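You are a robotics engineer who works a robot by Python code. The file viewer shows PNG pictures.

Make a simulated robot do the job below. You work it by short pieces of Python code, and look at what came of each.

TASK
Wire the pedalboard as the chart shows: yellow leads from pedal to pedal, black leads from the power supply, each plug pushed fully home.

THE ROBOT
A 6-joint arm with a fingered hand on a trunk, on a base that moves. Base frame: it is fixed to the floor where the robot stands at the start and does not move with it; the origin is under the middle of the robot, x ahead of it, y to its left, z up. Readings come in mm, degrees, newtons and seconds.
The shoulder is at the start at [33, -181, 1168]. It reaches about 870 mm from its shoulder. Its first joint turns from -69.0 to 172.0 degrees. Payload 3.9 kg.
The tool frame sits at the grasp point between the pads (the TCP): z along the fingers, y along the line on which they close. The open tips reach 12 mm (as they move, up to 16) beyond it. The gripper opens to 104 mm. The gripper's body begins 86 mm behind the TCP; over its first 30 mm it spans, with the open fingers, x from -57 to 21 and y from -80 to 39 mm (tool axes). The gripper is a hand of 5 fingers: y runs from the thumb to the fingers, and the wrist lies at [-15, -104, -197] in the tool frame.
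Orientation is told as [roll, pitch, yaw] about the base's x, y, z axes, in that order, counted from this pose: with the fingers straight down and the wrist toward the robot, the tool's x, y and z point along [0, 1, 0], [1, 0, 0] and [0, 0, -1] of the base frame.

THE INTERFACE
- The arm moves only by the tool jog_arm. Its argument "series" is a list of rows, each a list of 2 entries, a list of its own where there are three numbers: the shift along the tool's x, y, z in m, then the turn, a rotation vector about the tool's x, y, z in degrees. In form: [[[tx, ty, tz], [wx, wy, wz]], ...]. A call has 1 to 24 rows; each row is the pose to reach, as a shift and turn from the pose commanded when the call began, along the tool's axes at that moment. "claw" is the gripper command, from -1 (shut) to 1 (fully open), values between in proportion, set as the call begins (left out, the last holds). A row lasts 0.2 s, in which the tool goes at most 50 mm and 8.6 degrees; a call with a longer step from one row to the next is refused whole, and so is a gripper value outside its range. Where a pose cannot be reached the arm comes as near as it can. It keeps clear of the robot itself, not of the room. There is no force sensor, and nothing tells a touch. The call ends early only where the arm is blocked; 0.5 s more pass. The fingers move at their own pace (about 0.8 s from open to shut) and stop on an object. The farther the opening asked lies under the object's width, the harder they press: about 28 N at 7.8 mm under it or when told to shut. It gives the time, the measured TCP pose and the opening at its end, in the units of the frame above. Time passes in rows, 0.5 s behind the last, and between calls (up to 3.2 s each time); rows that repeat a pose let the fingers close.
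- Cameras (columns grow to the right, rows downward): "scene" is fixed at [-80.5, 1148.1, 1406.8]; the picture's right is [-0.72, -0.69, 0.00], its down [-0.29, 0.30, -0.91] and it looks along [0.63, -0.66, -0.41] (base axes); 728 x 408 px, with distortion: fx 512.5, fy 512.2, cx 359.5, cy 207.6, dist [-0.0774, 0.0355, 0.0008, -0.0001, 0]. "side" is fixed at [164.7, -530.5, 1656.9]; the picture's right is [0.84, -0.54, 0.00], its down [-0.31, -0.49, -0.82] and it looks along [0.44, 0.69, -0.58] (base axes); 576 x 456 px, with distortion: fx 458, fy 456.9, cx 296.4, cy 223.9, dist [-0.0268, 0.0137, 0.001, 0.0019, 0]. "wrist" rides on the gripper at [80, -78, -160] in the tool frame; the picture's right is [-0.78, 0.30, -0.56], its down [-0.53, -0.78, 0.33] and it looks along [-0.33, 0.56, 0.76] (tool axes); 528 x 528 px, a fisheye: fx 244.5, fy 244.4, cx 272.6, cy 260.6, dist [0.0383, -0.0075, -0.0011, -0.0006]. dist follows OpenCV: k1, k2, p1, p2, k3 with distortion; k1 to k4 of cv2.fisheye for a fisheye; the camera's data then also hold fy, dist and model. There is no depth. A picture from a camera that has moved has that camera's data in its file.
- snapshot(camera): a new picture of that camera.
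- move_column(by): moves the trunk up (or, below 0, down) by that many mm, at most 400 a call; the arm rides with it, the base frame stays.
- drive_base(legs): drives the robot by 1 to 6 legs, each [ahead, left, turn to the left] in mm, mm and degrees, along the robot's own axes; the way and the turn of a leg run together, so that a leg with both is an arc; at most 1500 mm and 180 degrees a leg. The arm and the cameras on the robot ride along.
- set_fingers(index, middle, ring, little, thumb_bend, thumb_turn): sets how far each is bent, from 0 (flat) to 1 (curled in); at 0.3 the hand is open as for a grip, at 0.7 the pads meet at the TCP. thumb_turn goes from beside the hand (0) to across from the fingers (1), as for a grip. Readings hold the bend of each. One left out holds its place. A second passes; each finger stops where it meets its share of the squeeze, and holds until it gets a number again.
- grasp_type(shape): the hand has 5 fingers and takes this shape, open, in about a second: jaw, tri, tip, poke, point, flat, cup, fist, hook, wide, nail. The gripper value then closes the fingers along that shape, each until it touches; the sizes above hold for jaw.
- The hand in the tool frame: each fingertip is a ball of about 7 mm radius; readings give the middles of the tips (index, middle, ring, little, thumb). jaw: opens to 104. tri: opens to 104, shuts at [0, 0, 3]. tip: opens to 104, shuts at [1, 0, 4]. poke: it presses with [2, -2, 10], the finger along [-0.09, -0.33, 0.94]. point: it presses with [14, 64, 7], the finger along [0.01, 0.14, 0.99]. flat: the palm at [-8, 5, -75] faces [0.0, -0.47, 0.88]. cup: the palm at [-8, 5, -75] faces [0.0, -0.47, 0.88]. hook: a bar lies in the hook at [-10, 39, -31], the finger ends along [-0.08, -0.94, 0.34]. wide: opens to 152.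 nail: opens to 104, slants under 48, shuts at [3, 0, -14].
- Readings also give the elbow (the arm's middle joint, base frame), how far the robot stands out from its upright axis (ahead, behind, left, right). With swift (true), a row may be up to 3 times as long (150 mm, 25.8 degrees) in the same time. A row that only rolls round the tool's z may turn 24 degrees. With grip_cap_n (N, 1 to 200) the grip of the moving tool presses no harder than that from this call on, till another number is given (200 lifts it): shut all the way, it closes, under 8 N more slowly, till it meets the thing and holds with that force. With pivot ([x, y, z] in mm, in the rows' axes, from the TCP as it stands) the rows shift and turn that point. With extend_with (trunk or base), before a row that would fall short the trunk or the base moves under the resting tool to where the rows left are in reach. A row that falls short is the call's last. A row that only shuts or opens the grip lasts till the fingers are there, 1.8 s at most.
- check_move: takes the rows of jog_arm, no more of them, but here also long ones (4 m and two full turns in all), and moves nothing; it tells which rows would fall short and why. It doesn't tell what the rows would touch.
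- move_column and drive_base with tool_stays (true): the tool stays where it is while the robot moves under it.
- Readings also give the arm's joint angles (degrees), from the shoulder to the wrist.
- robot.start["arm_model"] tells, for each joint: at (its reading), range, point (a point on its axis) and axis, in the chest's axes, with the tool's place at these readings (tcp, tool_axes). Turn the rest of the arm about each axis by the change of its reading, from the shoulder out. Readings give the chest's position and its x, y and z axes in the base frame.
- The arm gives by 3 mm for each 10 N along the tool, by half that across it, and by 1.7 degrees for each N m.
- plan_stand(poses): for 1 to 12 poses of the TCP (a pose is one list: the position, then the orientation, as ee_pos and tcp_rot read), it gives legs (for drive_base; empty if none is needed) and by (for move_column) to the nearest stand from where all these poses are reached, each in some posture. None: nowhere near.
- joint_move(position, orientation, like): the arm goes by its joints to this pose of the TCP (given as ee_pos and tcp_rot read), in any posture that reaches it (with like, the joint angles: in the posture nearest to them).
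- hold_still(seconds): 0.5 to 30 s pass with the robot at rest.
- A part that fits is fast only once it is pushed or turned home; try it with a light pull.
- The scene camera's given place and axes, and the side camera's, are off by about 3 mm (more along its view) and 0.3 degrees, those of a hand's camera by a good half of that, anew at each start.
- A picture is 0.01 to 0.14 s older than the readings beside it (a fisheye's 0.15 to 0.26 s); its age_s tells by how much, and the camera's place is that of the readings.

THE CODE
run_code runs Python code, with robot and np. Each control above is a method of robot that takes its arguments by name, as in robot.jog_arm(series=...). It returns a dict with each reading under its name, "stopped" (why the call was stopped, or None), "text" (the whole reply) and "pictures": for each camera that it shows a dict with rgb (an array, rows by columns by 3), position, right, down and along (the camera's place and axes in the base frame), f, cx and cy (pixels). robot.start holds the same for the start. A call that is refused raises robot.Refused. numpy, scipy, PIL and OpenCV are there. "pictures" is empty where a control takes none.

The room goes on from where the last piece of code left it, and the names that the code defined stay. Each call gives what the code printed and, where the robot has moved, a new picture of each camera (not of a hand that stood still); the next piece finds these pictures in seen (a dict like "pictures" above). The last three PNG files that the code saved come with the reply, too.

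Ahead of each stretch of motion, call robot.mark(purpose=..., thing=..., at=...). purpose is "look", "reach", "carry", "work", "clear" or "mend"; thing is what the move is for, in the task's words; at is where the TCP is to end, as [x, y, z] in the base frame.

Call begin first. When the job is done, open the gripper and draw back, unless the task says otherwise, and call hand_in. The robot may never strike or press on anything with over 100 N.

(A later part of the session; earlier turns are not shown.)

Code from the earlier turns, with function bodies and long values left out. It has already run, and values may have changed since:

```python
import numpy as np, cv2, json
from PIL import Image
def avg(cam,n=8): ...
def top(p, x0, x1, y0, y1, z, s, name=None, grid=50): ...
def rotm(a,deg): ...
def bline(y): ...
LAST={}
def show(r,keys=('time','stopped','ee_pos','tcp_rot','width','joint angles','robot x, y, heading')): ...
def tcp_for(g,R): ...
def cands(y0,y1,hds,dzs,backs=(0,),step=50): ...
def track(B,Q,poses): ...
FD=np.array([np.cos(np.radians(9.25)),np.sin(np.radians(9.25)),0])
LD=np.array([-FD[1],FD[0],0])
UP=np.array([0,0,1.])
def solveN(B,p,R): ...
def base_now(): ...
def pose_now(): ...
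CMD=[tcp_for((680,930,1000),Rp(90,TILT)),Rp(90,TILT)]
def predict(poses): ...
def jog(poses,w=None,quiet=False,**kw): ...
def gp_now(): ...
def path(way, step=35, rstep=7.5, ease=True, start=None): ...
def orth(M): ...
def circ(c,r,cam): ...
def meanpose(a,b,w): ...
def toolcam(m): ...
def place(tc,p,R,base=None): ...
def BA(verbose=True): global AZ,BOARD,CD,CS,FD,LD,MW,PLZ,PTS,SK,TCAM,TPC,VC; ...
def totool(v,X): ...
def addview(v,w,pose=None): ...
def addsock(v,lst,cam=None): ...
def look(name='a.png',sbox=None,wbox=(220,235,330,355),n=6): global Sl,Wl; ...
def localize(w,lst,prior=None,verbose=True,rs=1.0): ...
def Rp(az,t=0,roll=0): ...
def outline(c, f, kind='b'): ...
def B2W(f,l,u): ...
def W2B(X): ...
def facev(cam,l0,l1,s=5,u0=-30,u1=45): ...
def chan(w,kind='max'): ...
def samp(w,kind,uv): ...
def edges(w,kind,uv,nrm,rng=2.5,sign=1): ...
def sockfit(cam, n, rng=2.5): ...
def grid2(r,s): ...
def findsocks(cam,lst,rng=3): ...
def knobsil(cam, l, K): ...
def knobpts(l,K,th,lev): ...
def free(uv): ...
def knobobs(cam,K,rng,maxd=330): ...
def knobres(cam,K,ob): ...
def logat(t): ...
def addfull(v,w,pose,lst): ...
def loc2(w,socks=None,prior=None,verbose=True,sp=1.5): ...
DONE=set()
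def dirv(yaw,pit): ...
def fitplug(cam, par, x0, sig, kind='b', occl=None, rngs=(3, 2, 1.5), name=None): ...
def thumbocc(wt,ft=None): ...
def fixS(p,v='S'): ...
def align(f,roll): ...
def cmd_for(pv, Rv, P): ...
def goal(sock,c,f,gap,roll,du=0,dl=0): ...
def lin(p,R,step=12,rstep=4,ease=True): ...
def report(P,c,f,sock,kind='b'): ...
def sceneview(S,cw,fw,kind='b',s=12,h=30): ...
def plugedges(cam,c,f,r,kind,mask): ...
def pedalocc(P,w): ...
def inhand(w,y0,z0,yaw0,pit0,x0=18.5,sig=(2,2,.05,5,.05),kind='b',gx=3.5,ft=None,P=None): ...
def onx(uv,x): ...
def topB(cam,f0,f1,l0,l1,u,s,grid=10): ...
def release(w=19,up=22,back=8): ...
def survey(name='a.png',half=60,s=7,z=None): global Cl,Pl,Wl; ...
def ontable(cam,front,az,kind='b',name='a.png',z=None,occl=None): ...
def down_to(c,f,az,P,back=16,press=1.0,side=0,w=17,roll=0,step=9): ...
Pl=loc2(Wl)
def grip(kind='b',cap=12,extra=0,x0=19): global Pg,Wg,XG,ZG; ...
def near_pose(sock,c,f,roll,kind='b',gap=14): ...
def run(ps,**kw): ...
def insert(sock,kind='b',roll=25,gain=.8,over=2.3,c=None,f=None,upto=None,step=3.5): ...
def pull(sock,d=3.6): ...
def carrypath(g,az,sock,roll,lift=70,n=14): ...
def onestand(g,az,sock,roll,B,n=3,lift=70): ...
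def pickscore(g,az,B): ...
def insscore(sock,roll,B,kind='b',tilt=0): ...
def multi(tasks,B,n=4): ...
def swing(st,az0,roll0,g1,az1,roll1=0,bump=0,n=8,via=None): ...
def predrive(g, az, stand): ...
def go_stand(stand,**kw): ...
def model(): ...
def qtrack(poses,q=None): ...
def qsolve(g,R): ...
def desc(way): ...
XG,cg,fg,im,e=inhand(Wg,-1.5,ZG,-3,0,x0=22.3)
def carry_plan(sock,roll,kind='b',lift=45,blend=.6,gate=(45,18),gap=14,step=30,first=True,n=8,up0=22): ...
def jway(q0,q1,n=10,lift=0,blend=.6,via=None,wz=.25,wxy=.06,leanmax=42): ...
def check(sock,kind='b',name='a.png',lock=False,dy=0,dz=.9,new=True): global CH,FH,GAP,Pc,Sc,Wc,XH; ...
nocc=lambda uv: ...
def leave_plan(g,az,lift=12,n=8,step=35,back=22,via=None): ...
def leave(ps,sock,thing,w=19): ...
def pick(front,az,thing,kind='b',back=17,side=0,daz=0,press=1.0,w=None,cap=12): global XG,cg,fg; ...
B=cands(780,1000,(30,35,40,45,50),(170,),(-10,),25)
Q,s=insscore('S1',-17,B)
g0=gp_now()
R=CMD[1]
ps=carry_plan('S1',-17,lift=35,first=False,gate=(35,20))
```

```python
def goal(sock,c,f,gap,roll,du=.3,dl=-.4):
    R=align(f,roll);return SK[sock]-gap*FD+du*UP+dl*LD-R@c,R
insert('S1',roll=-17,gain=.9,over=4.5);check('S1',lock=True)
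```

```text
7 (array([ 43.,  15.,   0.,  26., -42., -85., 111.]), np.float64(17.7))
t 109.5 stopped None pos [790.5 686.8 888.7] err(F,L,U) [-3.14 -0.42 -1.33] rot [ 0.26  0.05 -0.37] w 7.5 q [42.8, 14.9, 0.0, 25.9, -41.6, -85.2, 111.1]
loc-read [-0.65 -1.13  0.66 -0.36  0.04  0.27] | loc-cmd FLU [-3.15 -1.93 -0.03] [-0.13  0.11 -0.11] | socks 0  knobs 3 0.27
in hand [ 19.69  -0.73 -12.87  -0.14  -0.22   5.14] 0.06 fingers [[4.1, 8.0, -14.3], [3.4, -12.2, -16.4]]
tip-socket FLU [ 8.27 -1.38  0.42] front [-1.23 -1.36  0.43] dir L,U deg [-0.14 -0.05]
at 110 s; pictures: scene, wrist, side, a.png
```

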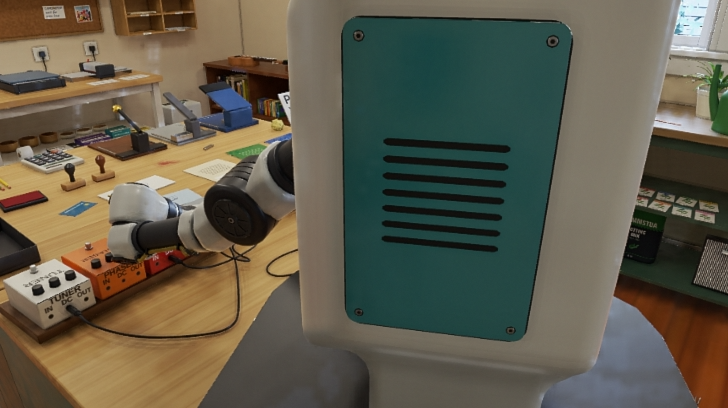

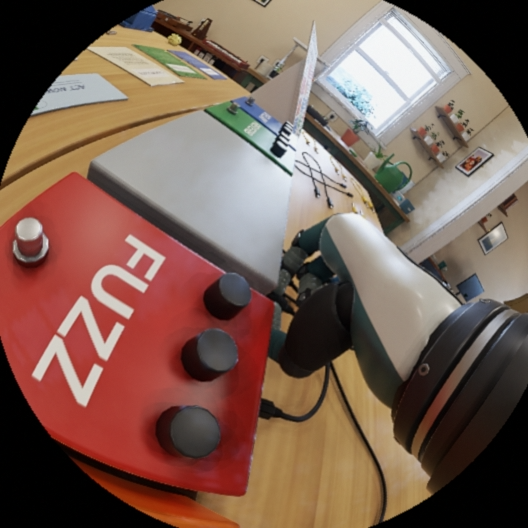

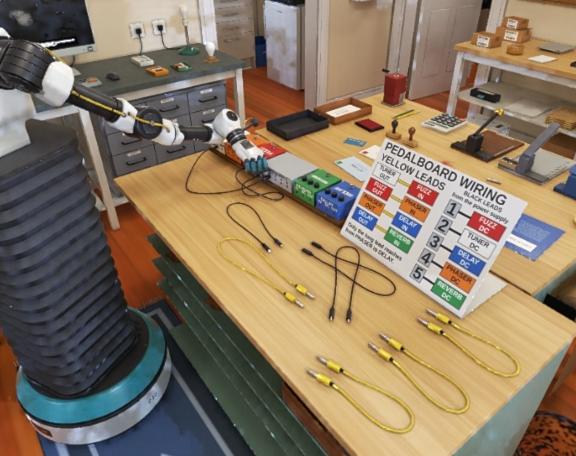

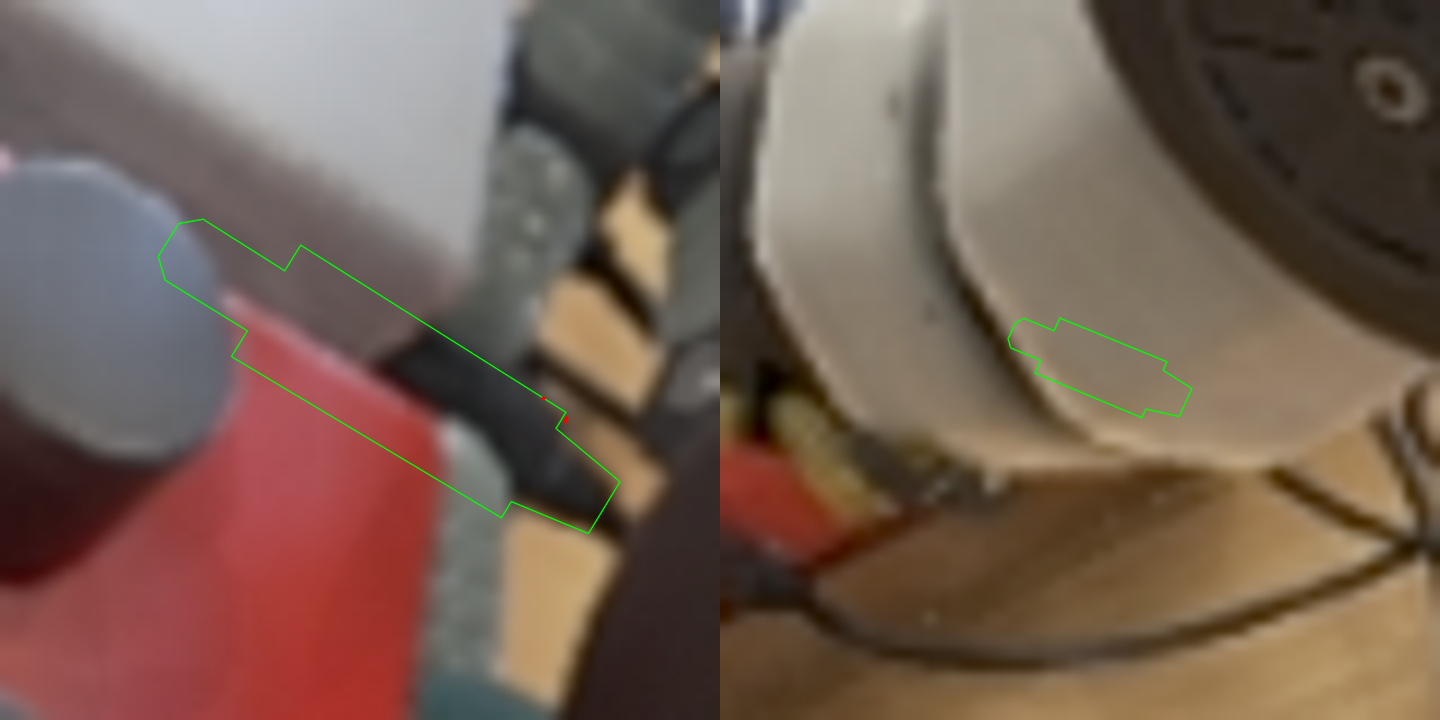

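```python
def more(d):
    p0=CMD[0].copy();return jog([(p0+FD*d*s,CMD[1]) for s in (.55,1,1)])
more(2.2);check('S1',lock=True,name='b.png')
if GAP<.9: pull('S1',6.5);check('S1',lock=True)
```

```text
t 110.5 stopped None pos [792.8 687.7 889.9] err(F,L,U) [-2.92  0.1  -0.13] rot [ 0.27 -0.05 -0.34] w 7.6 q [43.8, 14.9, 0.0, 24.0, -41.9, -84.4, 111.8]
loc-read [-0.13 -0.73 -0.36 -0.33  0.04  0.16] | loc-cmd FLU [-2.94 -1.81 -0.17] [-0.12 -0.07 -0.19] | socks 0  knobs 3 0.24
in hand [ 18.47  -0.9  -12.86  -0.03  -0.22   5.1 ] 0.09 fingers [[4.1, 8.0, -14.3], [3.4, -12.2, -16.4]]
tip-socket FLU [ 9.43 -1.18  0.33] front [-0.07 -1.12  0.3 ] dir L,U deg [-0.32  0.16]
t 111.1 stopped None pos [792.5 686.8 889. ] err(F,L,U) [ 3.14 -0.74 -1.03] rot [ 0.19 -0.16 -0.01] w 7.1 q [41.5, 15.0, 0.0, 28.7, -41.2, -86.0, 110.4]
loc-read [-0.91 -0.18  0.16 -0.28  0.03  0.12] | loc-cmd FLU [ 2.99 -1.61 -0.18] [ 0.02 -0.13  0.05] | socks 0  knobs 3 0.26
in hand [ 18.74  -0.84 -12.87  -0.07  -0.22   5.11] 0.07 fingers [[4.9, 8.0, -14.0], [4.0, -11.8, -15.6]]
tip-socket FLU [ 9.1  -0.93  0.38] front [-0.4  -0.92  0.34] dir L,U deg [-0.05  0.23]
at 111 s; pictures: scene, wrist, side, b.png, a.png
```

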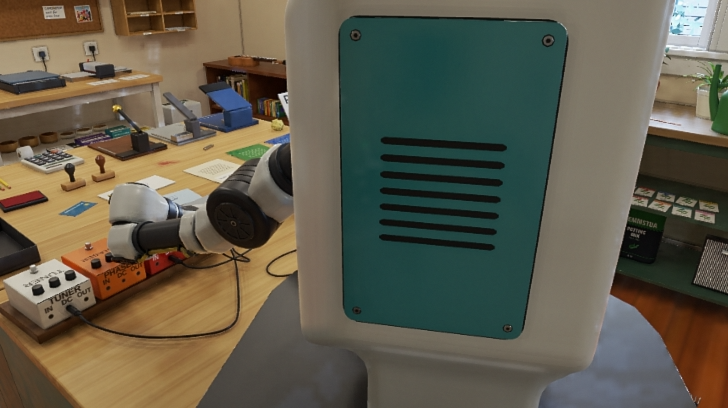

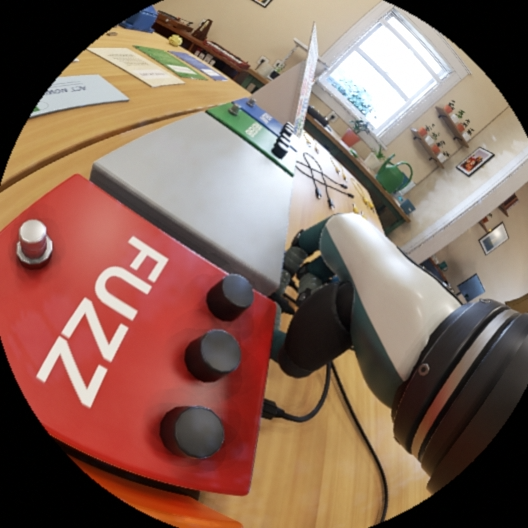

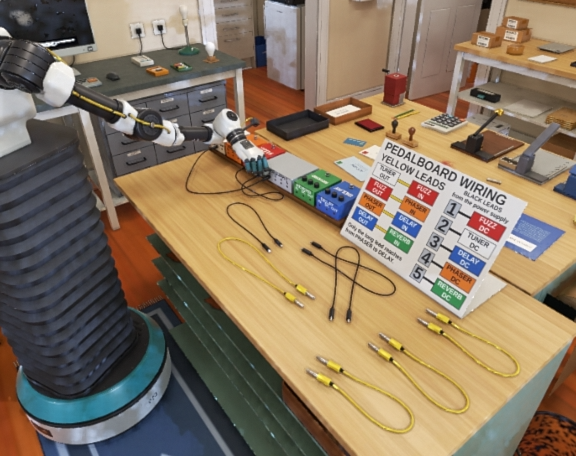

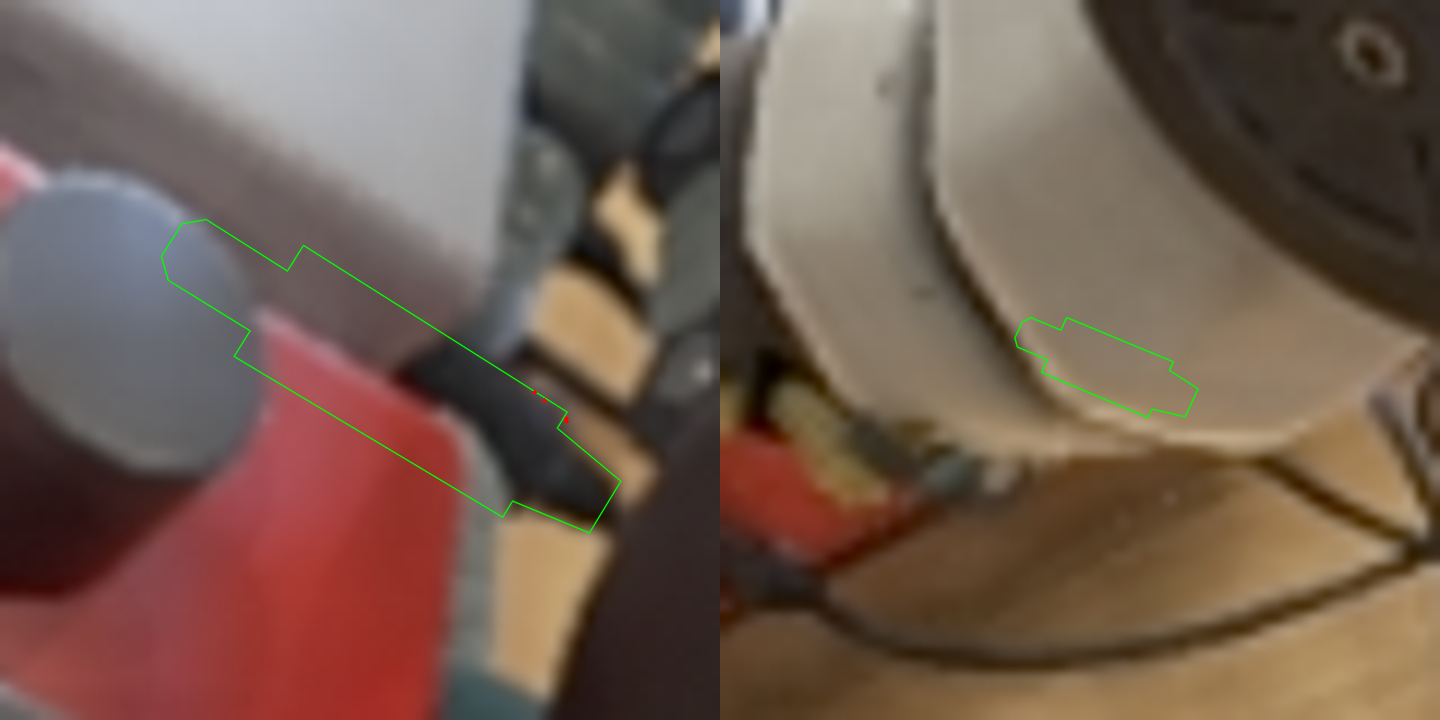

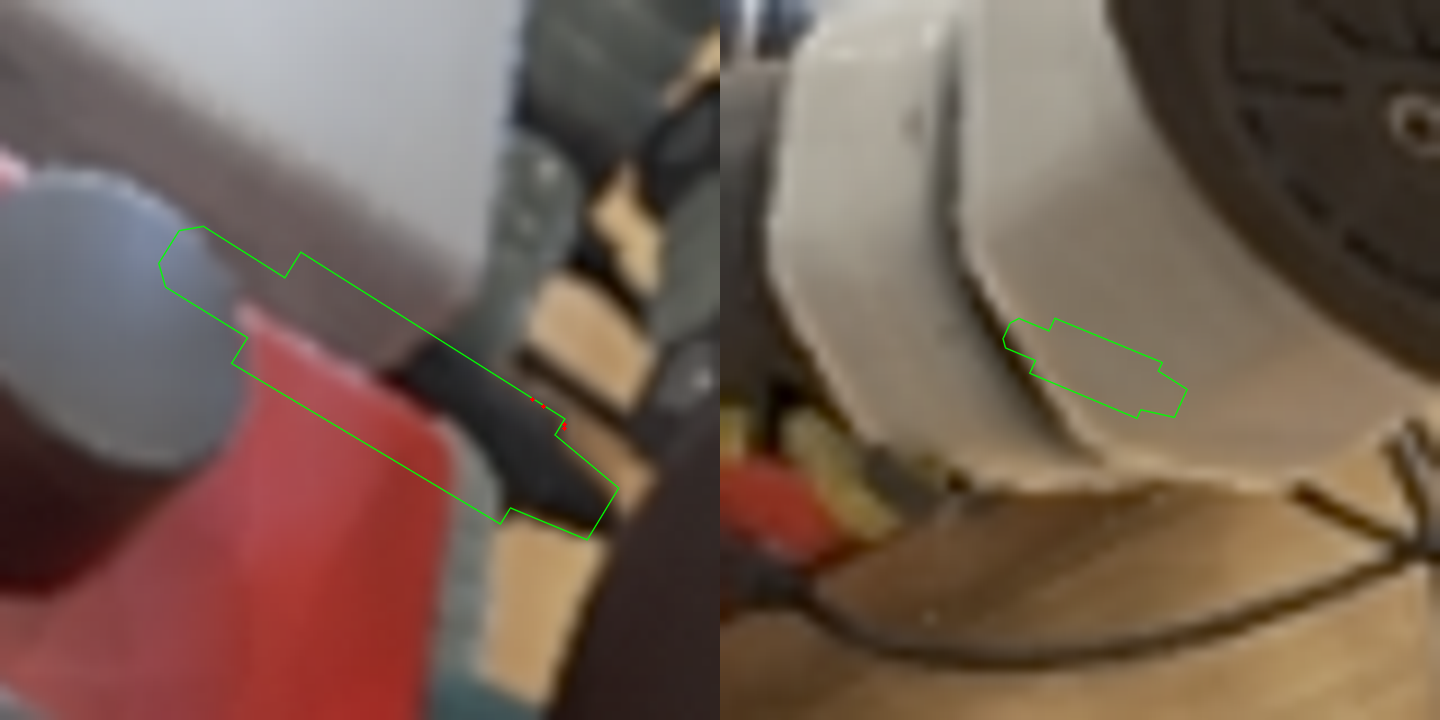

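```python
DONE.add('S1')
def pull(sock,d=None):
    d=max(3.5,-(Pc[0]-CMD[0])@FD+2.0) if d is None else d
    p0=CMD[0].copy();robot.mark(purpose='work',thing='light pull on plug in '+sock,at=[float(v) for v in p0-d*FD])
    return jog([(p0-FD*d*s,CMD[1]) for s in (.55,1)])
def table(tasks,ys,hds,back=0):
    B=np.array([[bline(y)-back,y,h,170] for y in ys for h in hds],float);S=[]
    for t in tasks: S.append(np.maximum((pickscore(t[0],t[1],B) if not isinstance(t[0],str) else insscore(t[0],t[1],B,tilt=t[2] if len(t)>2 else 0))[1],-1).reshape(len(ys),-1))
    print('     '+' | '.join(''.join('%3d'%h for h in hds) for t in tasks))
    for i,y in enumerate(ys): print('%4d '%y+' | '.join(''.join('%3d'%v if v>0 else '  .' for v in s[i]) for s in S))
table([((673,376,867),270),((633,376,867),270),('S3',25),('D_dc',25),('S4',25),('R_dc',25)],range(300,851,50),(35,45,55,65,75))
Dn=fixS(avg('side',6),'D');a=top(Dn,420,900,-50,1050,PLZ-2,1.5,'a.png')
```

```text
35 45 55 65 75 |  35 45 55 65 75 |  35 45 55 65 75 |  35 45 55 65 75 |  35 45 55 65 75 |  35 45 55 65 75
 300   .  .  . 10  . |   .  .  . 14  . |   .  .  .  .  7 |   .  8  6 15  . |   .  .  .  .  6 |   .  .  7  5 15
 350   .  .  . 17  . |   .  .  1 12  . |   .  .  .  7  6 |  11  7  9 16  . |   .  .  .  6  7 |   . 10  5  7  7
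 400   .  .  4  .  . |   .  .  8  .  . |   .  .  8  4  9 |  11  8 15  .  . |   .  .  7  4 13 |   .  7  5 15  .
 450   .  .  9  .  . |   .  . 15  .  . |   .  7  5  4 11 |  10 10 20  .  . |   .  9  4  6  6 |  11  6  8 15  .
 500   .  . 12  .  . |   .  1  .  .  . |   .  7  4  8  0 |  12 15  2  .  . |   6  6  4 13  . |   9  7 15  .  .
 550   .  0  .  .  . |   .  6  .  .  . |  11  6  5 17  . |  14 23  .  .  . |  10  5  7 14  . |   9 10 19  .  .
 600   .  4  .  .  . |   . 11  .  .  . |   9  5  9  6  . |  17 20  .  .  . |   9  6 14  .  . |  11 15  .  .  .
 650   .  6  .  .  . |   .  0  .  .  . |   8  7 18  .  . |   9 15  .  .  . |   8  9 19  .  . |  13 22  .  .  .
 700   .  5  .  .  . |   .  .  .  .  . |   8 10 14  .  . |   .  9  .  .  . |   9 14  .  .  . |  17 19  .  .  .
 750   .  .  .  .  . |   .  .  .  .  . |  10 17  .  .  . |   .  .  .  .  . |  12 22  .  .  . |  15 12  .  .  .
 800   .  .  .  .  . |   .  .  .  .  . |  13 22  .  .  . |   .  .  .  .  . |  16 18  .  .  . |   .  7  .  .  .
 850   .  .  .  .  . |   .  .  .  .  . |  18 14  .  .  . |   .  .  .  .  . |  20 10  .  .  . |   .  .  .  .  .
at 111 s; pictures: a.png
```

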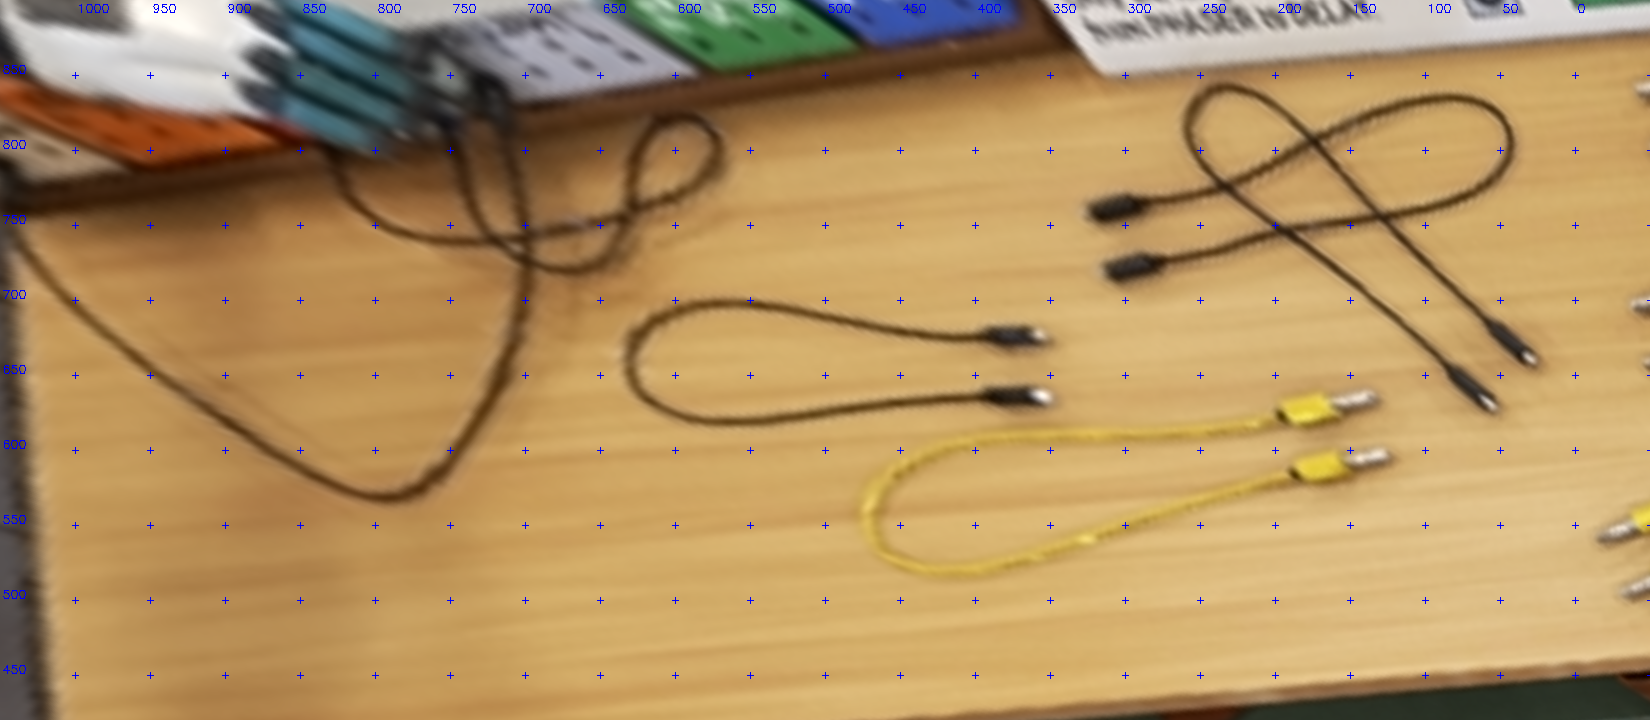

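```python
def pickscore(g,az,B):
    g=np.array(g,float);R=Rp(az);Q,s0=solveN(B,tcp_for(g,R),R);Q1,s1=track(B,Q,[(tcp_for(g+UP*h,R),R) for h in (25,48)]);return Q,np.minimum(s0,s1)
cC1,fC1,azC1=ontable(Dn,(674,360),270,name=None,occl=nocc);cC2,fC2,azC2=ontable(Dn,(634,359),270,name=None,occl=nocc)
table([(cC1-17*fC1,azC1),(cC2-17*fC2,azC2),('S3',25),('D_dc',25)],range(380,681,25),(54,57,60,63),back=-5)
multi([(cC1-17*fC1,azC1)],cands(380,560,(54,57,60),(170,),(-5,30),20))
```

```text
on table [674.5  358.52 270.93   5.46] 0.05
on table [634.86 359.22 271.99   5.28] 0.03
      54 57 60 63 |  54 57 60 63 |  54 57 60 63 |  54 57 60 63
 380   .  5 11 17 |   2  8 15 17 |   .  8  7  5 |  11 15 20 12
 405   2  8 14 16 |   5 12 18  9 |   8  6  5  4 |  14 20 16  .
 430   5 11 18 11 |   9 16 12  . |   6  5  4  3 |  19 18  0  .
 455   8 14 14  . |  13 14  .  . |   5  4  3  3 |  21 11  .  .
 480  11 16  8  . |  17  7  .  . |   4  3  3  4 |  15  .  .  .
 505  14 12  .  . |  11  .  .  . |   3  3  4  6 |   5  .  .  .
 530  15  7  .  . |   0  .  .  . |   3  4  6 10 |   .  .  .  .
 555  12  .  .  . |   .  .  .  . |   4  6  9 14 |   .  .  .  .
 580   8  .  .  . |   .  .  .  . |   6  9 13 18 |   .  .  .  .
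 605   4  .  .  . |   .  .  .  . |   8 13 18 14 |   .  .  .  .
 630   0  .  .  . |   .  .  .  . |  12 18 16  . |   .  .  .  .
 655   0  .  .  . |   .  .  .  . |  17 19  1  . |   .  .  .  .
 680   2  .  .  . |   .  .  .  . |  20 10  .  . |   .  .  .  .
[152. 420.  60. 170.] [17.] [[-11, 56, 0, 86, 87, -98, -126]]
[150. 440.  60. 170.] [17.] [[-14, 59, 0, 86, 90, -95, -128]]
[146. 480.  57. 170.] [17.] [[-14, 59, 0, 84, 89, -97, -132]]
[111. 480.  60. 170.] [17.] [[-11, 60, 0, 75, 90, -98, -138]]
at 111 s; pictures: none, as the robot has not moved
```

```python
ARC=[True]
def drive_to(x,y,h=None,**kw):
    b=base_now();d=np.array([x-b[0],y-b[1]]);turn=0 if h is None or abs(h-b[2])<2 else float(h-b[2])
    a=np.radians(b[2]+(turn/2 if ARC[0] else 0));k=1 if turn==0 or not ARC[0] else np.radians(turn/2)/np.sin(np.radians(turn/2))
    r=robot.drive_base(legs=[[float(k*(d[0]*np.cos(a)+d[1]*np.sin(a))),float(k*(-d[0]*np.sin(a)+d[1]*np.cos(a))),turn]],**kw);show(r)
    if r['stopped']: print(r['text'])
    return r
stand=np.array([146,470,57.]);gh=cC1-17*fC1+UP*52
gp_,azp=predrive(gh,azC1,stand);print(gp_,azp)
ps=leave_plan(gp_,azp,lift=15)
assert predict(ps)[1]>5
robot.mark(purpose='clear',thing='plug in power supply 1',at=[float(v) for v in ps[7][0]])
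jog(ps[:24],w=18,quiet=True)
robot.mark(purpose='reach',thing='plug of the third black lead',at=[float(v) for v in gh])
run(ps[24:]);go_stand(stand);print(gp_now());survey()
```

```text
[546.86 578.47 918.98] 245.83102716953888
   [756. 668. 939.] FLU [-58.  43.  37.] az 30 lean 15 xz -0.25
   [739. 656. 942.] FLU [-77.  33.  41.] az 61 lean 25 xz -0.35
   [712. 644. 944.] FLU [-105.   26.   42.] az 97 lean 35 xz -0.31
   [680. 629. 943.] FLU [-139.   16.   41.] az 131 lean 40 xz -0.14
   [649. 611. 939.] FLU [-173.    4.   38.] az 164 lean 39 xz 0.07
   [618. 595. 933.] FLU [-206.   -7.   31.] az 195 lean 31 xz 0.22
   [584. 583. 925.] FLU [-242.  -14.   23.] az 224 lean 18 xz 0.2
   [547. 578. 919.] FLU [-279.  -12.   17.] az 246 lean 0 xz 0.0
39 (array([ -19.,   71.,    0.,   92.,  101.,  -92., -127.]), np.float64(15.9)) 17.958606785300617
15 (array([ -19.,   71.,    0.,   92.,  101.,  -93., -126.]), np.float64(15.8))
t 120.9 stopped None pos [546.3 582.  904.6] err(F,L,U) [-1.08  0.11 -1.38] rot [ 0.18 -0.08 -0.23] w 18.1 q [-19.8, 72.3, 0.0, 92.5, 102.3, -91.8, -126.1]
{'time': 124.7, 'stopped': None, 'ee_pos': [673.1, 383.6, 906.1], 'tcp_rot': [-0.2, 0.0, -179.3], 'width': 18.1, 'joint angles': [-19.7, 72.4, 0.0, 92.7, 102.3, -91.9, -125.7], 'robot x, y, heading': [142.3, 474.6, 56.7]}
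cmd-read [-1.31 -0.89 -0.04]
[672.83 379.2  919.05]
loc-read [-1.87  0.49 -0.22 -0.02  0.01  0.1 ] | loc-cmd FLU [-0.06  0.46 -0.16] [ 0.09 -0.04  0.13] | socks 5 0.1 knobs 0
at 125 s; pictures: scene, wrist, side, a.png
```

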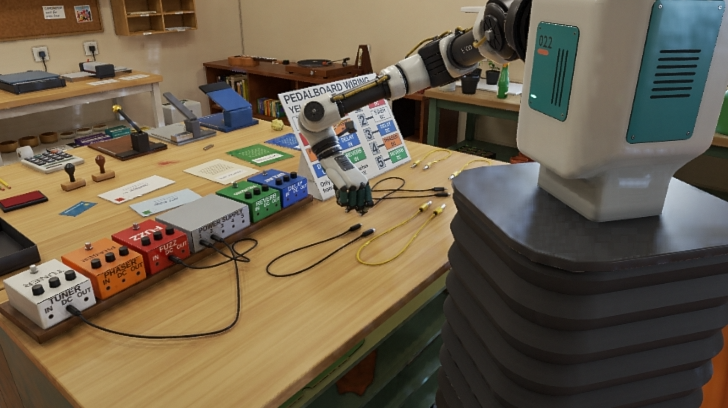

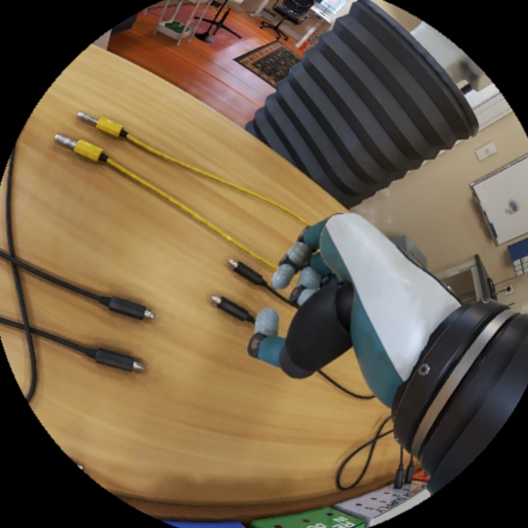

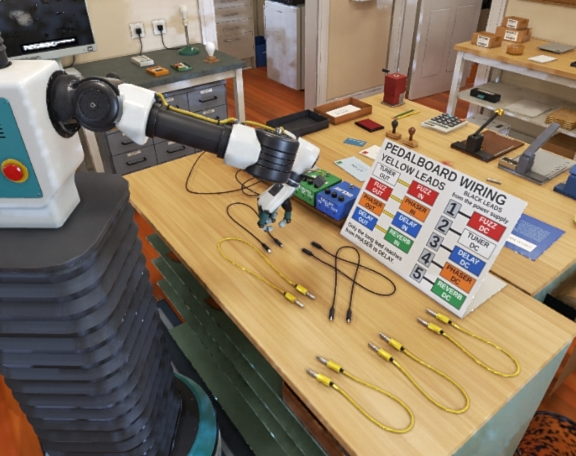

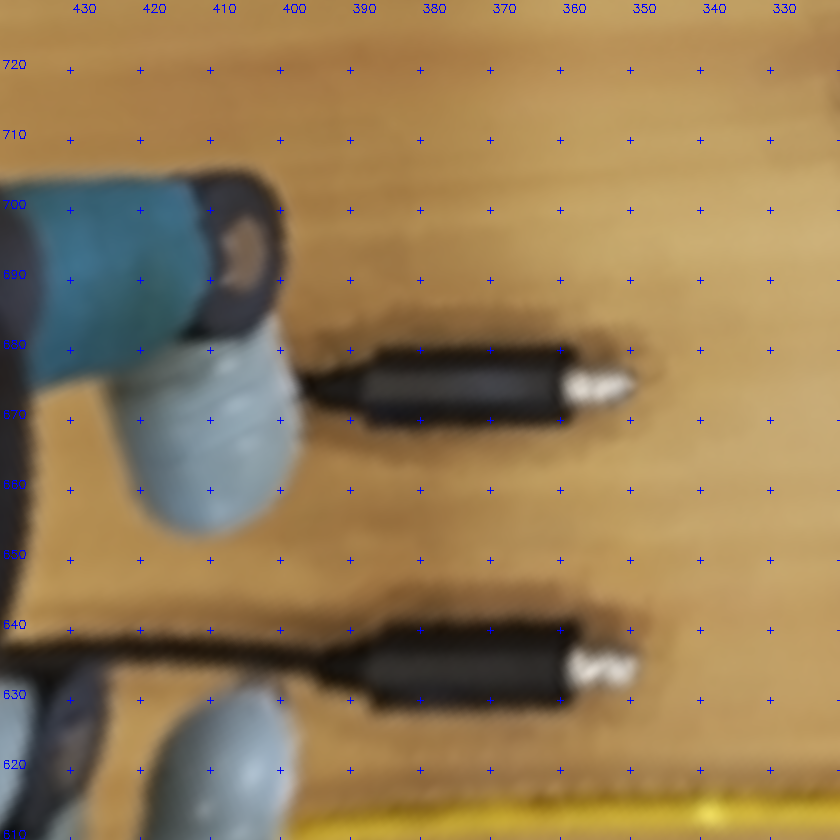

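```python
pick((675,359),270.5,'plug of the third black lead')
def mid_plan(g,R,lift=0,n=8,step=30,first=True,up0=22,via=None):
    g0=gp_now();Rc=CMD[1];g1=g0+UP*up0 if first else g0;ps=path([(g1,Rc)],step=8,ease=False) if first else []
    q0=qtrack(ps)[-1][0] if first else model()[0];q1,s1=qsolve(g,R);way=jway(q0,q1,n,lift=lift,via=via);way[-1]=(np.array(g,float),R);desc(way)
    ps+=path(way,step=step,rstep=8.3,start=(g1,Rc));print(len(ps),predict(ps),s1);return ps
stand=np.array([131,640,56.7])
gp_,azp=predrive(B2W(-120.,0.,50.),40,stand);print(gp_,azp)
ps=mid_plan(gp_,Rp(azp,0,22),lift=45)
```

```text
on table [674.98 358.89 270.76   5.43] 0.08
6 (array([ -11.,   58.,    0.,   84.,   88., -100., -130.]), np.float64(15.3))
t 126.2 stopped None pos [675.2 379.3 853.3] err(F,L,U) [ 1.4   0.15 -0.46] rot [0.19 0.06 0.07] w 15.6 q [-11.2, 58.5, 0.0, 83.7, 87.9, -99.6, -130.5]
before closing [ 19.69   0.58 -13.    -0.35  -0.     5.55] [675.2 379.3 853.3]
t 127.8 stopped None pos [675.2 379.4 853.4] err(F,L,U) [ 1.41  0.25 -0.36] rot [ 0.19 -0.04  0.07] w 6.5 q [-11.3, 58.6, 0.0, 83.8, 87.9, -99.6, -130.4]
[[5.4, 9.3, -13.7], [3.5, -11.0, -16.1]]
loc-read [0. 0. 0. 0. 0. 0.] | loc-cmd FLU [ 1.81 -0.34  0.68] [ 0.18 -0.07  0.09] | socks 0  knobs 0 
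in hand [ 20.45  -0.97 -12.53  -3.24  -0.     5.59] 0.06
[713.06 450.82 951.64] 40
   [686. 385. 911.] FLU [-172. -225.   10.] az 247 lean 18 xz 0.25
   [690. 399. 933.] FLU [-166. -212.   31.] az 218 lean 32 xz 0.32
   [690. 418. 949.] FLU [-164. -194.   48.] az 189 lean 40 xz 0.24
   [689. 438. 960.] FLU [-162. -174.   58.] az 160 lean 43 xz 0.09
   [687. 452. 963.] FLU [-161. -160.   61.] az 131 lean 42 xz -0.06
   [688. 463. 958.] FLU [-159. -149.   57.] az 101 lean 37 xz -0.15
   [689. 470. 950.] FLU [-156. -142.   48.] az 70 lean 30 xz -0.14
   [713. 451. 952.] FLU [-135. -165.   50.] az 40 lean 22 xz -0.0
33 (array([-32.,  81.,   0., 117.,  56., -79., 140.]), np.float64(-99.0)) -99.0
at 128 s; pictures: scene, wrist, side, b.png, a.png
```

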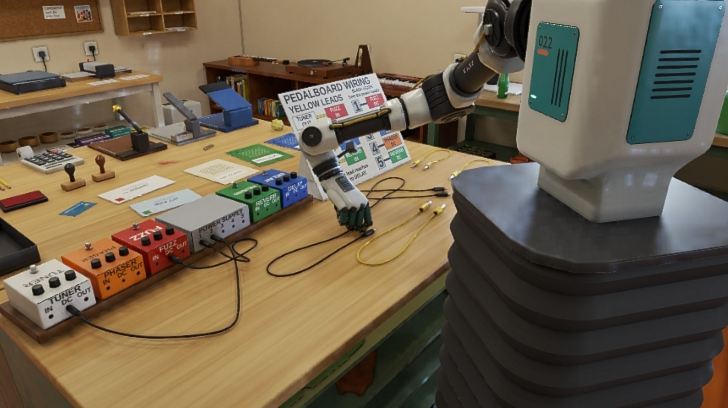

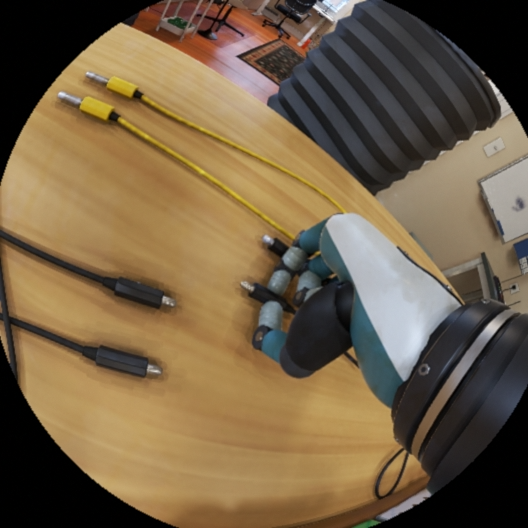

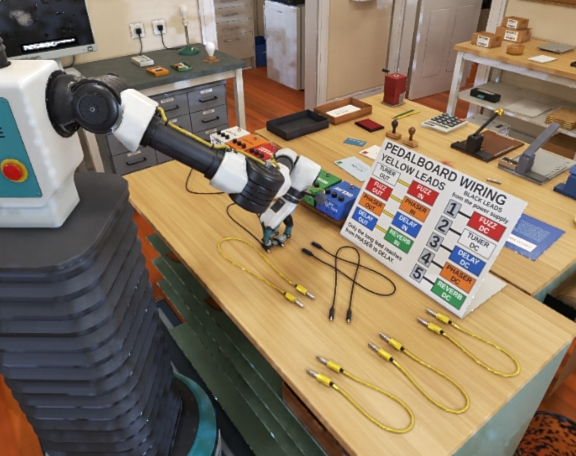

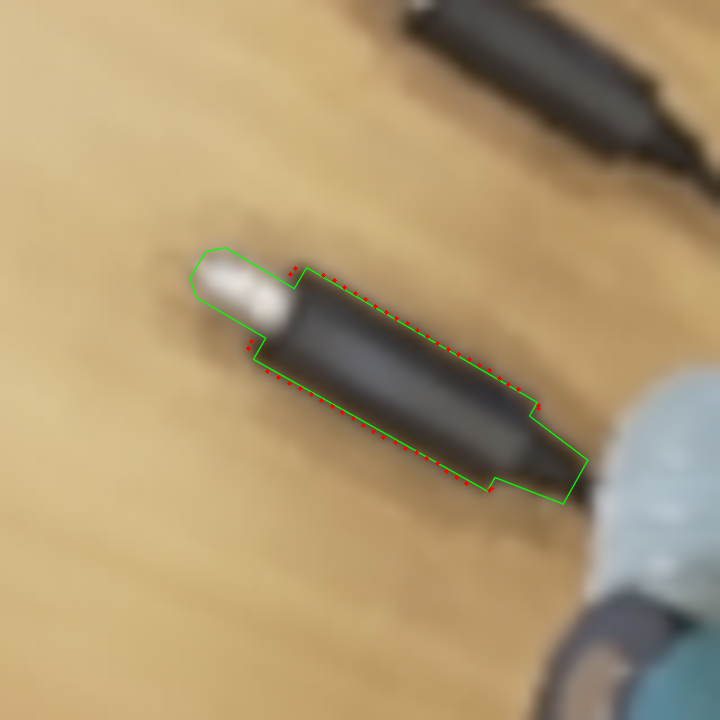

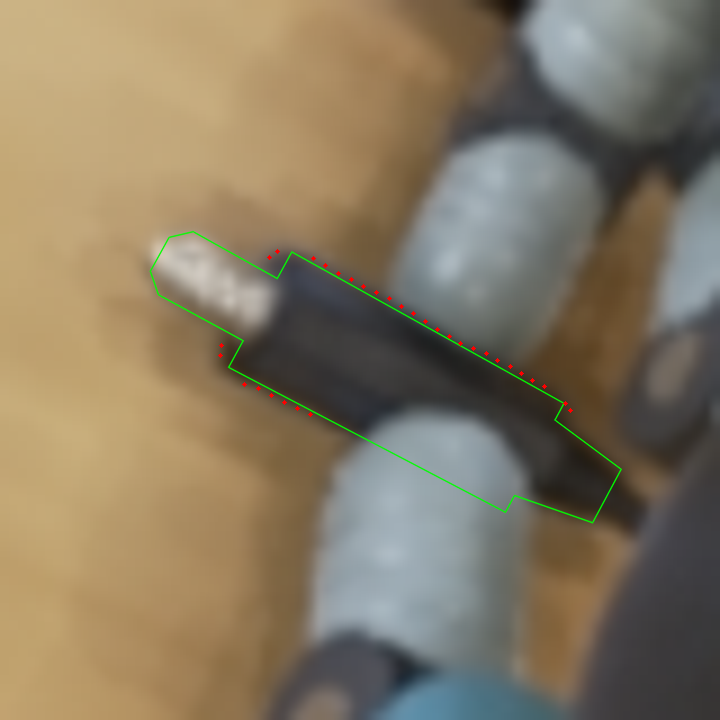

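```python
ZG=(ZG-13.4)/2
def carry_part(sock,roll,stand,k=5,kind='b',lift=45,gate=(45,18),n=8,up0=22,step=30,via=None):
    g0=gp_now();R=CMD[1];gn,Rn_=near_pose(sock,cg,fg,roll,kind);gg=gn-FD*gate[0]+UP*gate[1]
    gv,a=predrive(gg,0,stand);Rv=rotm(UP,a)@Rn_
    g1=g0+UP*up0;ps=path([(g1,R)],step=8,ease=False);q0=qtrack(ps)[-1][0];q1,s1=qsolve(gv,Rv);print(q1,s1)
    way=jway(q0,q1,n,lift=lift,via=via);desc(way);ps+=path(way[:k],step=step,rstep=8.3,start=(g1,R));print(len(ps),predict(ps))
    b=base_now();ge=np.r_[stand[:2],0]+rotm(UP,-a)@(way[k-1][0]-np.r_[b[:2],0]);print('after drive',ge,W2B(ge));return ps
stand=np.array([131,650,54.]);ps=carry_part('S3',25,stand,k=5,lift=55,gate=(35,18))
```

```text
[  -3.96   51.56    0.     99.02   45.29 -102.32  144.14] 12.682246521012672
   [695. 385. 912.] FLU [-164. -226.   11.] az 245 lean 19 xz 0.26
   [707. 400. 935.] FLU [-149. -213.   33.] az 212 lean 33 xz 0.32
   [715. 420. 951.] FLU [-138. -196.   50.] az 179 lean 41 xz 0.23
   [723. 441. 960.] FLU [-127. -176.   59.] az 147 lean 43 xz 0.07
   [731. 456. 959.] FLU [-117. -162.   57.] az 113 lean 42 xz -0.08
   [742. 468. 950.] FLU [-104. -152.   49.] az 79 lean 36 xz -0.15
   [752. 476. 936.] FLU [ -93. -146.   35.] az 44 lean 30 xz -0.12
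   [758. 476. 920.] FLU [ -87. -147.   19.] az 9 lean 25 xz -0.02
24 (array([ -5.,  62.,   0.,  98.,  61., -95.,  41.]), np.float64(16.4))
after drive [718.19 603.24 959.12] [-105.81  -15.06   57.48]
at 128 s; pictures: none, as the robot has not moved
```

```python
robot.mark(purpose='carry',thing='black lead plug to power supply 3',at=[float(v) for v in SK['S3']-42*FD])
run(ps);go_stand(stand)
ps=carry_plan('S3',25,lift=12,first=False,gate=(35,18),n=4)
assert predict(ps)[1]>6
r=run(ps);check('S3')
```

```text
24 (array([ -5.,  62.,   0.,  98.,  61., -95.,  41.]), np.float64(16.4))
t 133.1 stopped None pos [726.6 449.8 949.3] err(F,L,U) [1.26 0.71 0.25] rot [-0.19  0.02  0.23] w 6.1 q [-2.9, 59.8, 0.0, 96.6, 59.1, -97.0, 39.3]
{'time': 135.2, 'stopped': None, 'ee_pos': [711.8, 596.8, 948.3], 'tcp_rot': [-5.9, 41.7, 16.9], 'width': 6.1, 'joint angles': [-2.8, 59.8, 0.0, 96.4, 59.1, -97.0, 39.2], 'robot x, y, heading': [129.0, 647.6, 54.4]}
cmd-read [-0.38  0.44  0.25]
   [727. 614. 957.] FLU [-95.  -6.  55.] az 85 lean 38 xz -0.14
   [737. 621. 950.] FLU [-84.  -0.  49.] az 59 lean 33 xz -0.15
   [744. 624. 937.] FLU [-77.   2.  36.] az 32 lean 28 xz -0.1
   [746. 622. 920.] FLU [-75.  -1.  19.] az 6 lean 25 xz -0.02
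   [780. 628. 902.] FLU [-40.  -1.   1.] az 6 lean 25 xz -0.02
15 (array([   7.,   44.,    0.,   84.,   36., -102.,  133.]), np.float64(12.2)) home [(array([  14.61,   41.57,    0.  ,   74.47,   30.94, -101.16,  126.53]), np.float64(13.840724501310888))]
15 (array([   7.,   44.,    0.,   84.,   36., -102.,  133.]), np.float64(12.2))
t 138.8 stopped None pos [775.8 631.  889. ] err(F,L,U) [-0.48 -1.14 -1.25] rot [-0.06 -0.01 -0.1 ] w 6.1 q [6.8, 43.8, 0.0, 84.2, 35.5, -101.9, 132.9]
loc-read [ 0.23  0.94 -0.46 -0.26  0.    0.09] | loc-cmd FLU [ 0.06  0.28 -1.1 ] [-0.28  0.09  0.  ] | socks 0  knobs 6 0.17
in hand [ 22.94  -1.69 -12.08  -5.17   0.05   5.53] 0.15 fingers [[7.3, 8.5, -14.2], [4.5, -12.4, -15.2]]
tip-socket FLU [-11.4    1.67  -0.58] front [-20.89   1.38  -0.68] dir L,U deg [1.77 0.63]
at 139 s; pictures: scene, wrist, side, a.png
```

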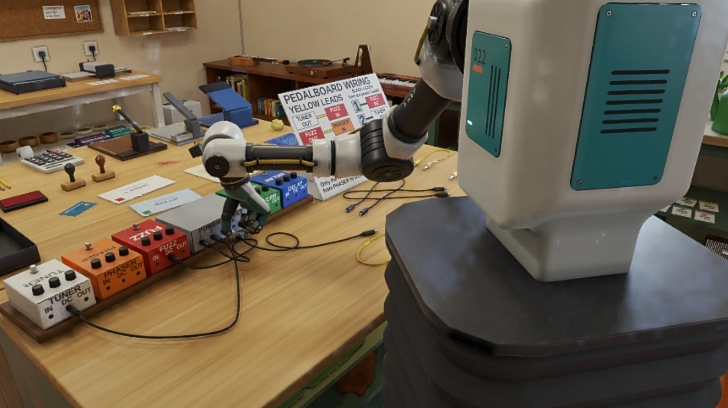

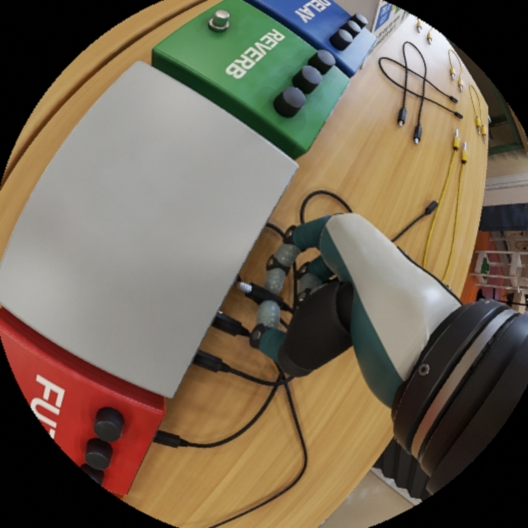

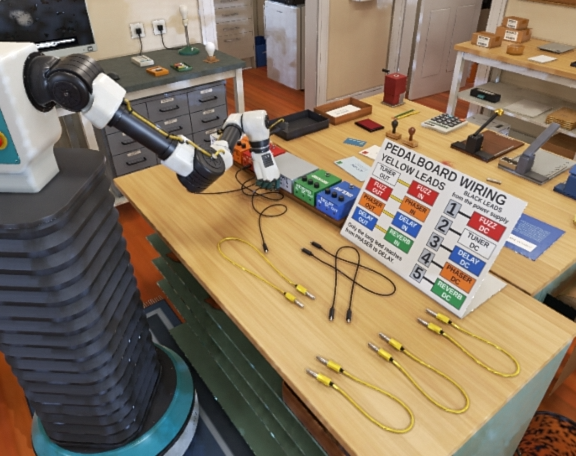

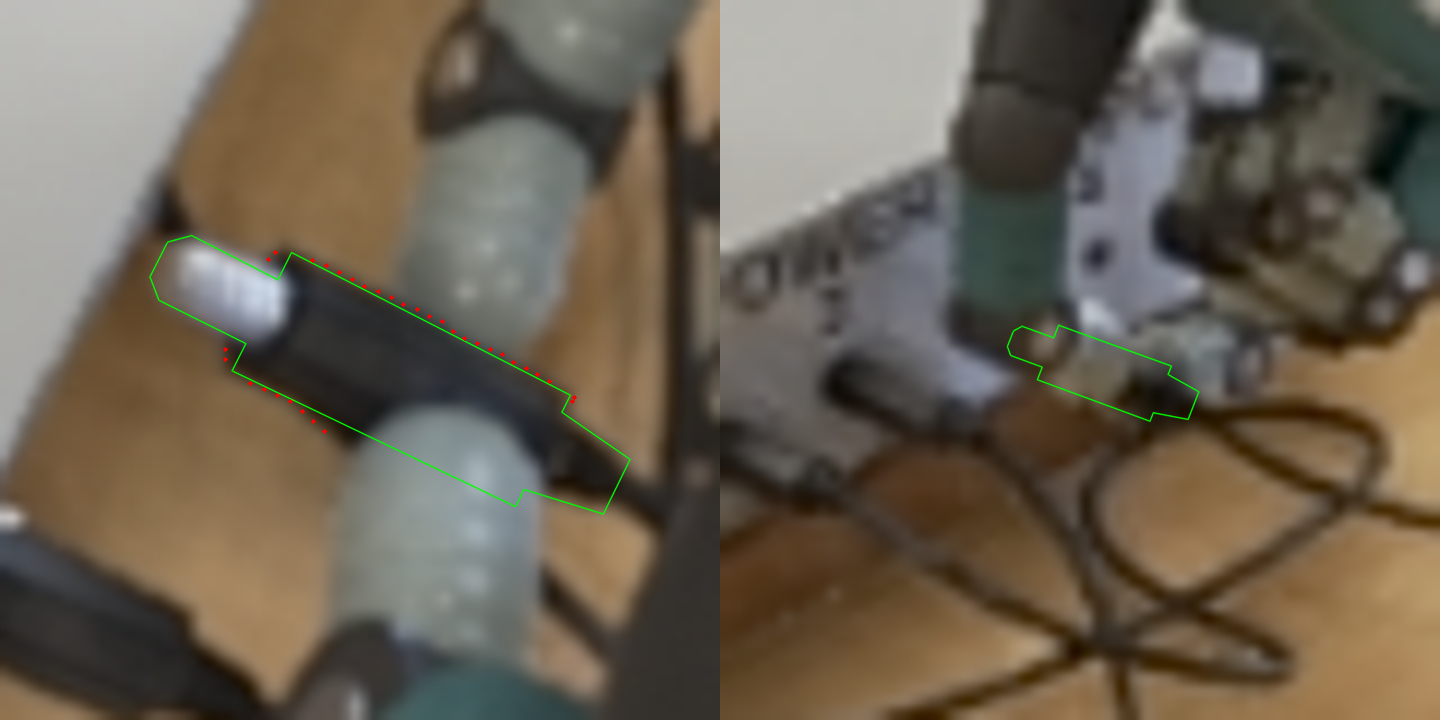

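```python
def seat(sock,roll,kind='b',over=5.2):
    insert(sock,kind=kind,roll=roll,gain=.9,over=over);check(sock,kind,lock=True,name='b.png')
    if GAP>4: print('NOT IN');return False
    if GAP>.55: more(GAP+1.2);check(sock,kind,lock=True,name='b.png')
    if GAP>.8: print('NOT HOME');return False
    pull(sock);check(sock,kind,lock=True)
    ok=GAP<.9;print('HOME' if ok else 'CAME OUT')
    if ok: DONE.add(sock)
    return ok
seat('S3',25)
Dn=fixS(avg('side',6),'D');Sn=fixS(avg('scene',6));Image.fromarray(np.vstack([top(p_,520,880,150,950,PLZ-1,1.7) for p_ in (Dn,Sn)])).save('c.png')
```

```text
7 (array([  14.,   42.,    0.,   75.,   32., -102.,  128.]), np.float64(12.5))
t 140.6 stopped None pos [800.5 634.8 890.5] err(F,L,U) [-1.56 -0.45 -0.87] rot [-0.06  0.21  0.17] w 5.4 q [14.2, 41.8, 0.0, 74.5, 32.2, -101.6, 127.9]
loc-read [-1.34  0.35 -0.55 -0.06 -0.02  0.06] | loc-cmd FLU [-2.99 -0.37 -1.53] [-0.13  0.19  0.21] | socks 0  knobs 7 0.1
in hand [ 20.07  -1.73 -12.08  -5.18   0.05   5.09] 0.04 fingers [[4.0, 8.5, -13.3], [4.5, -12.4, -15.2]]
tip-socket FLU [ 8.82 -0.74 -0.25] front [-0.68 -0.81 -0.25] dir L,U deg [ 0.4  -0.01]
t 141.3 stopped None pos [801.  634.9 890.7] err(F,L,U) [-2.93 -0.44 -0.67] rot [-0.06  0.21  0.17] w 5.3 q [14.6, 41.7, 0.0, 73.9, 31.9, -101.5, 127.5]
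loc-read [-0.57  0.56 -0.57 -0.08 -0.01  0.07] | loc-cmd FLU [-3.54 -0.23 -1.36] [-0.15  0.19  0.23] | socks 0  knobs 6 0.11
in hand [ 19.2   -1.84 -12.08  -5.2    0.05   5.06] 0.1 fingers [[4.0, 8.5, -13.3], [3.0, -12.7, -14.1]]
tip-socket FLU [ 9.28 -0.49 -0.03] front [-0.22 -0.56 -0.03] dir L,U deg [ 0.43 -0.  ]
t 142.2 stopped None pos [800.  634.8 891. ] err(F,L,U) [ 1.6  -0.37 -0.37] rot [-0.15  0.02  0.19] w 5.3 q [13.4, 42.1, 0.0, 75.6, 32.6, -101.6, 128.5]
loc-read [-0.27  0.43 -0.81 -0.11 -0.01  0.05] | loc-cmd FLU [ 1.29 -0.13 -1.1 ] [-0.17 -0.01  0.26] | socks 0  knobs 8 0.12
in hand [ 20.16  -1.84 -12.08  -5.14   0.05   5.06] 0.08 fingers [[4.0, 8.5, -13.3], [4.4, -11.9, -14.8]]
tip-socket FLU [ 9.49 -0.37  0.32] front [-0.01 -0.44  0.29] dir L,U deg [0.42 0.18]
HOME
at 142 s; pictures: scene, wrist, side, b.png, a.png, c.png
```

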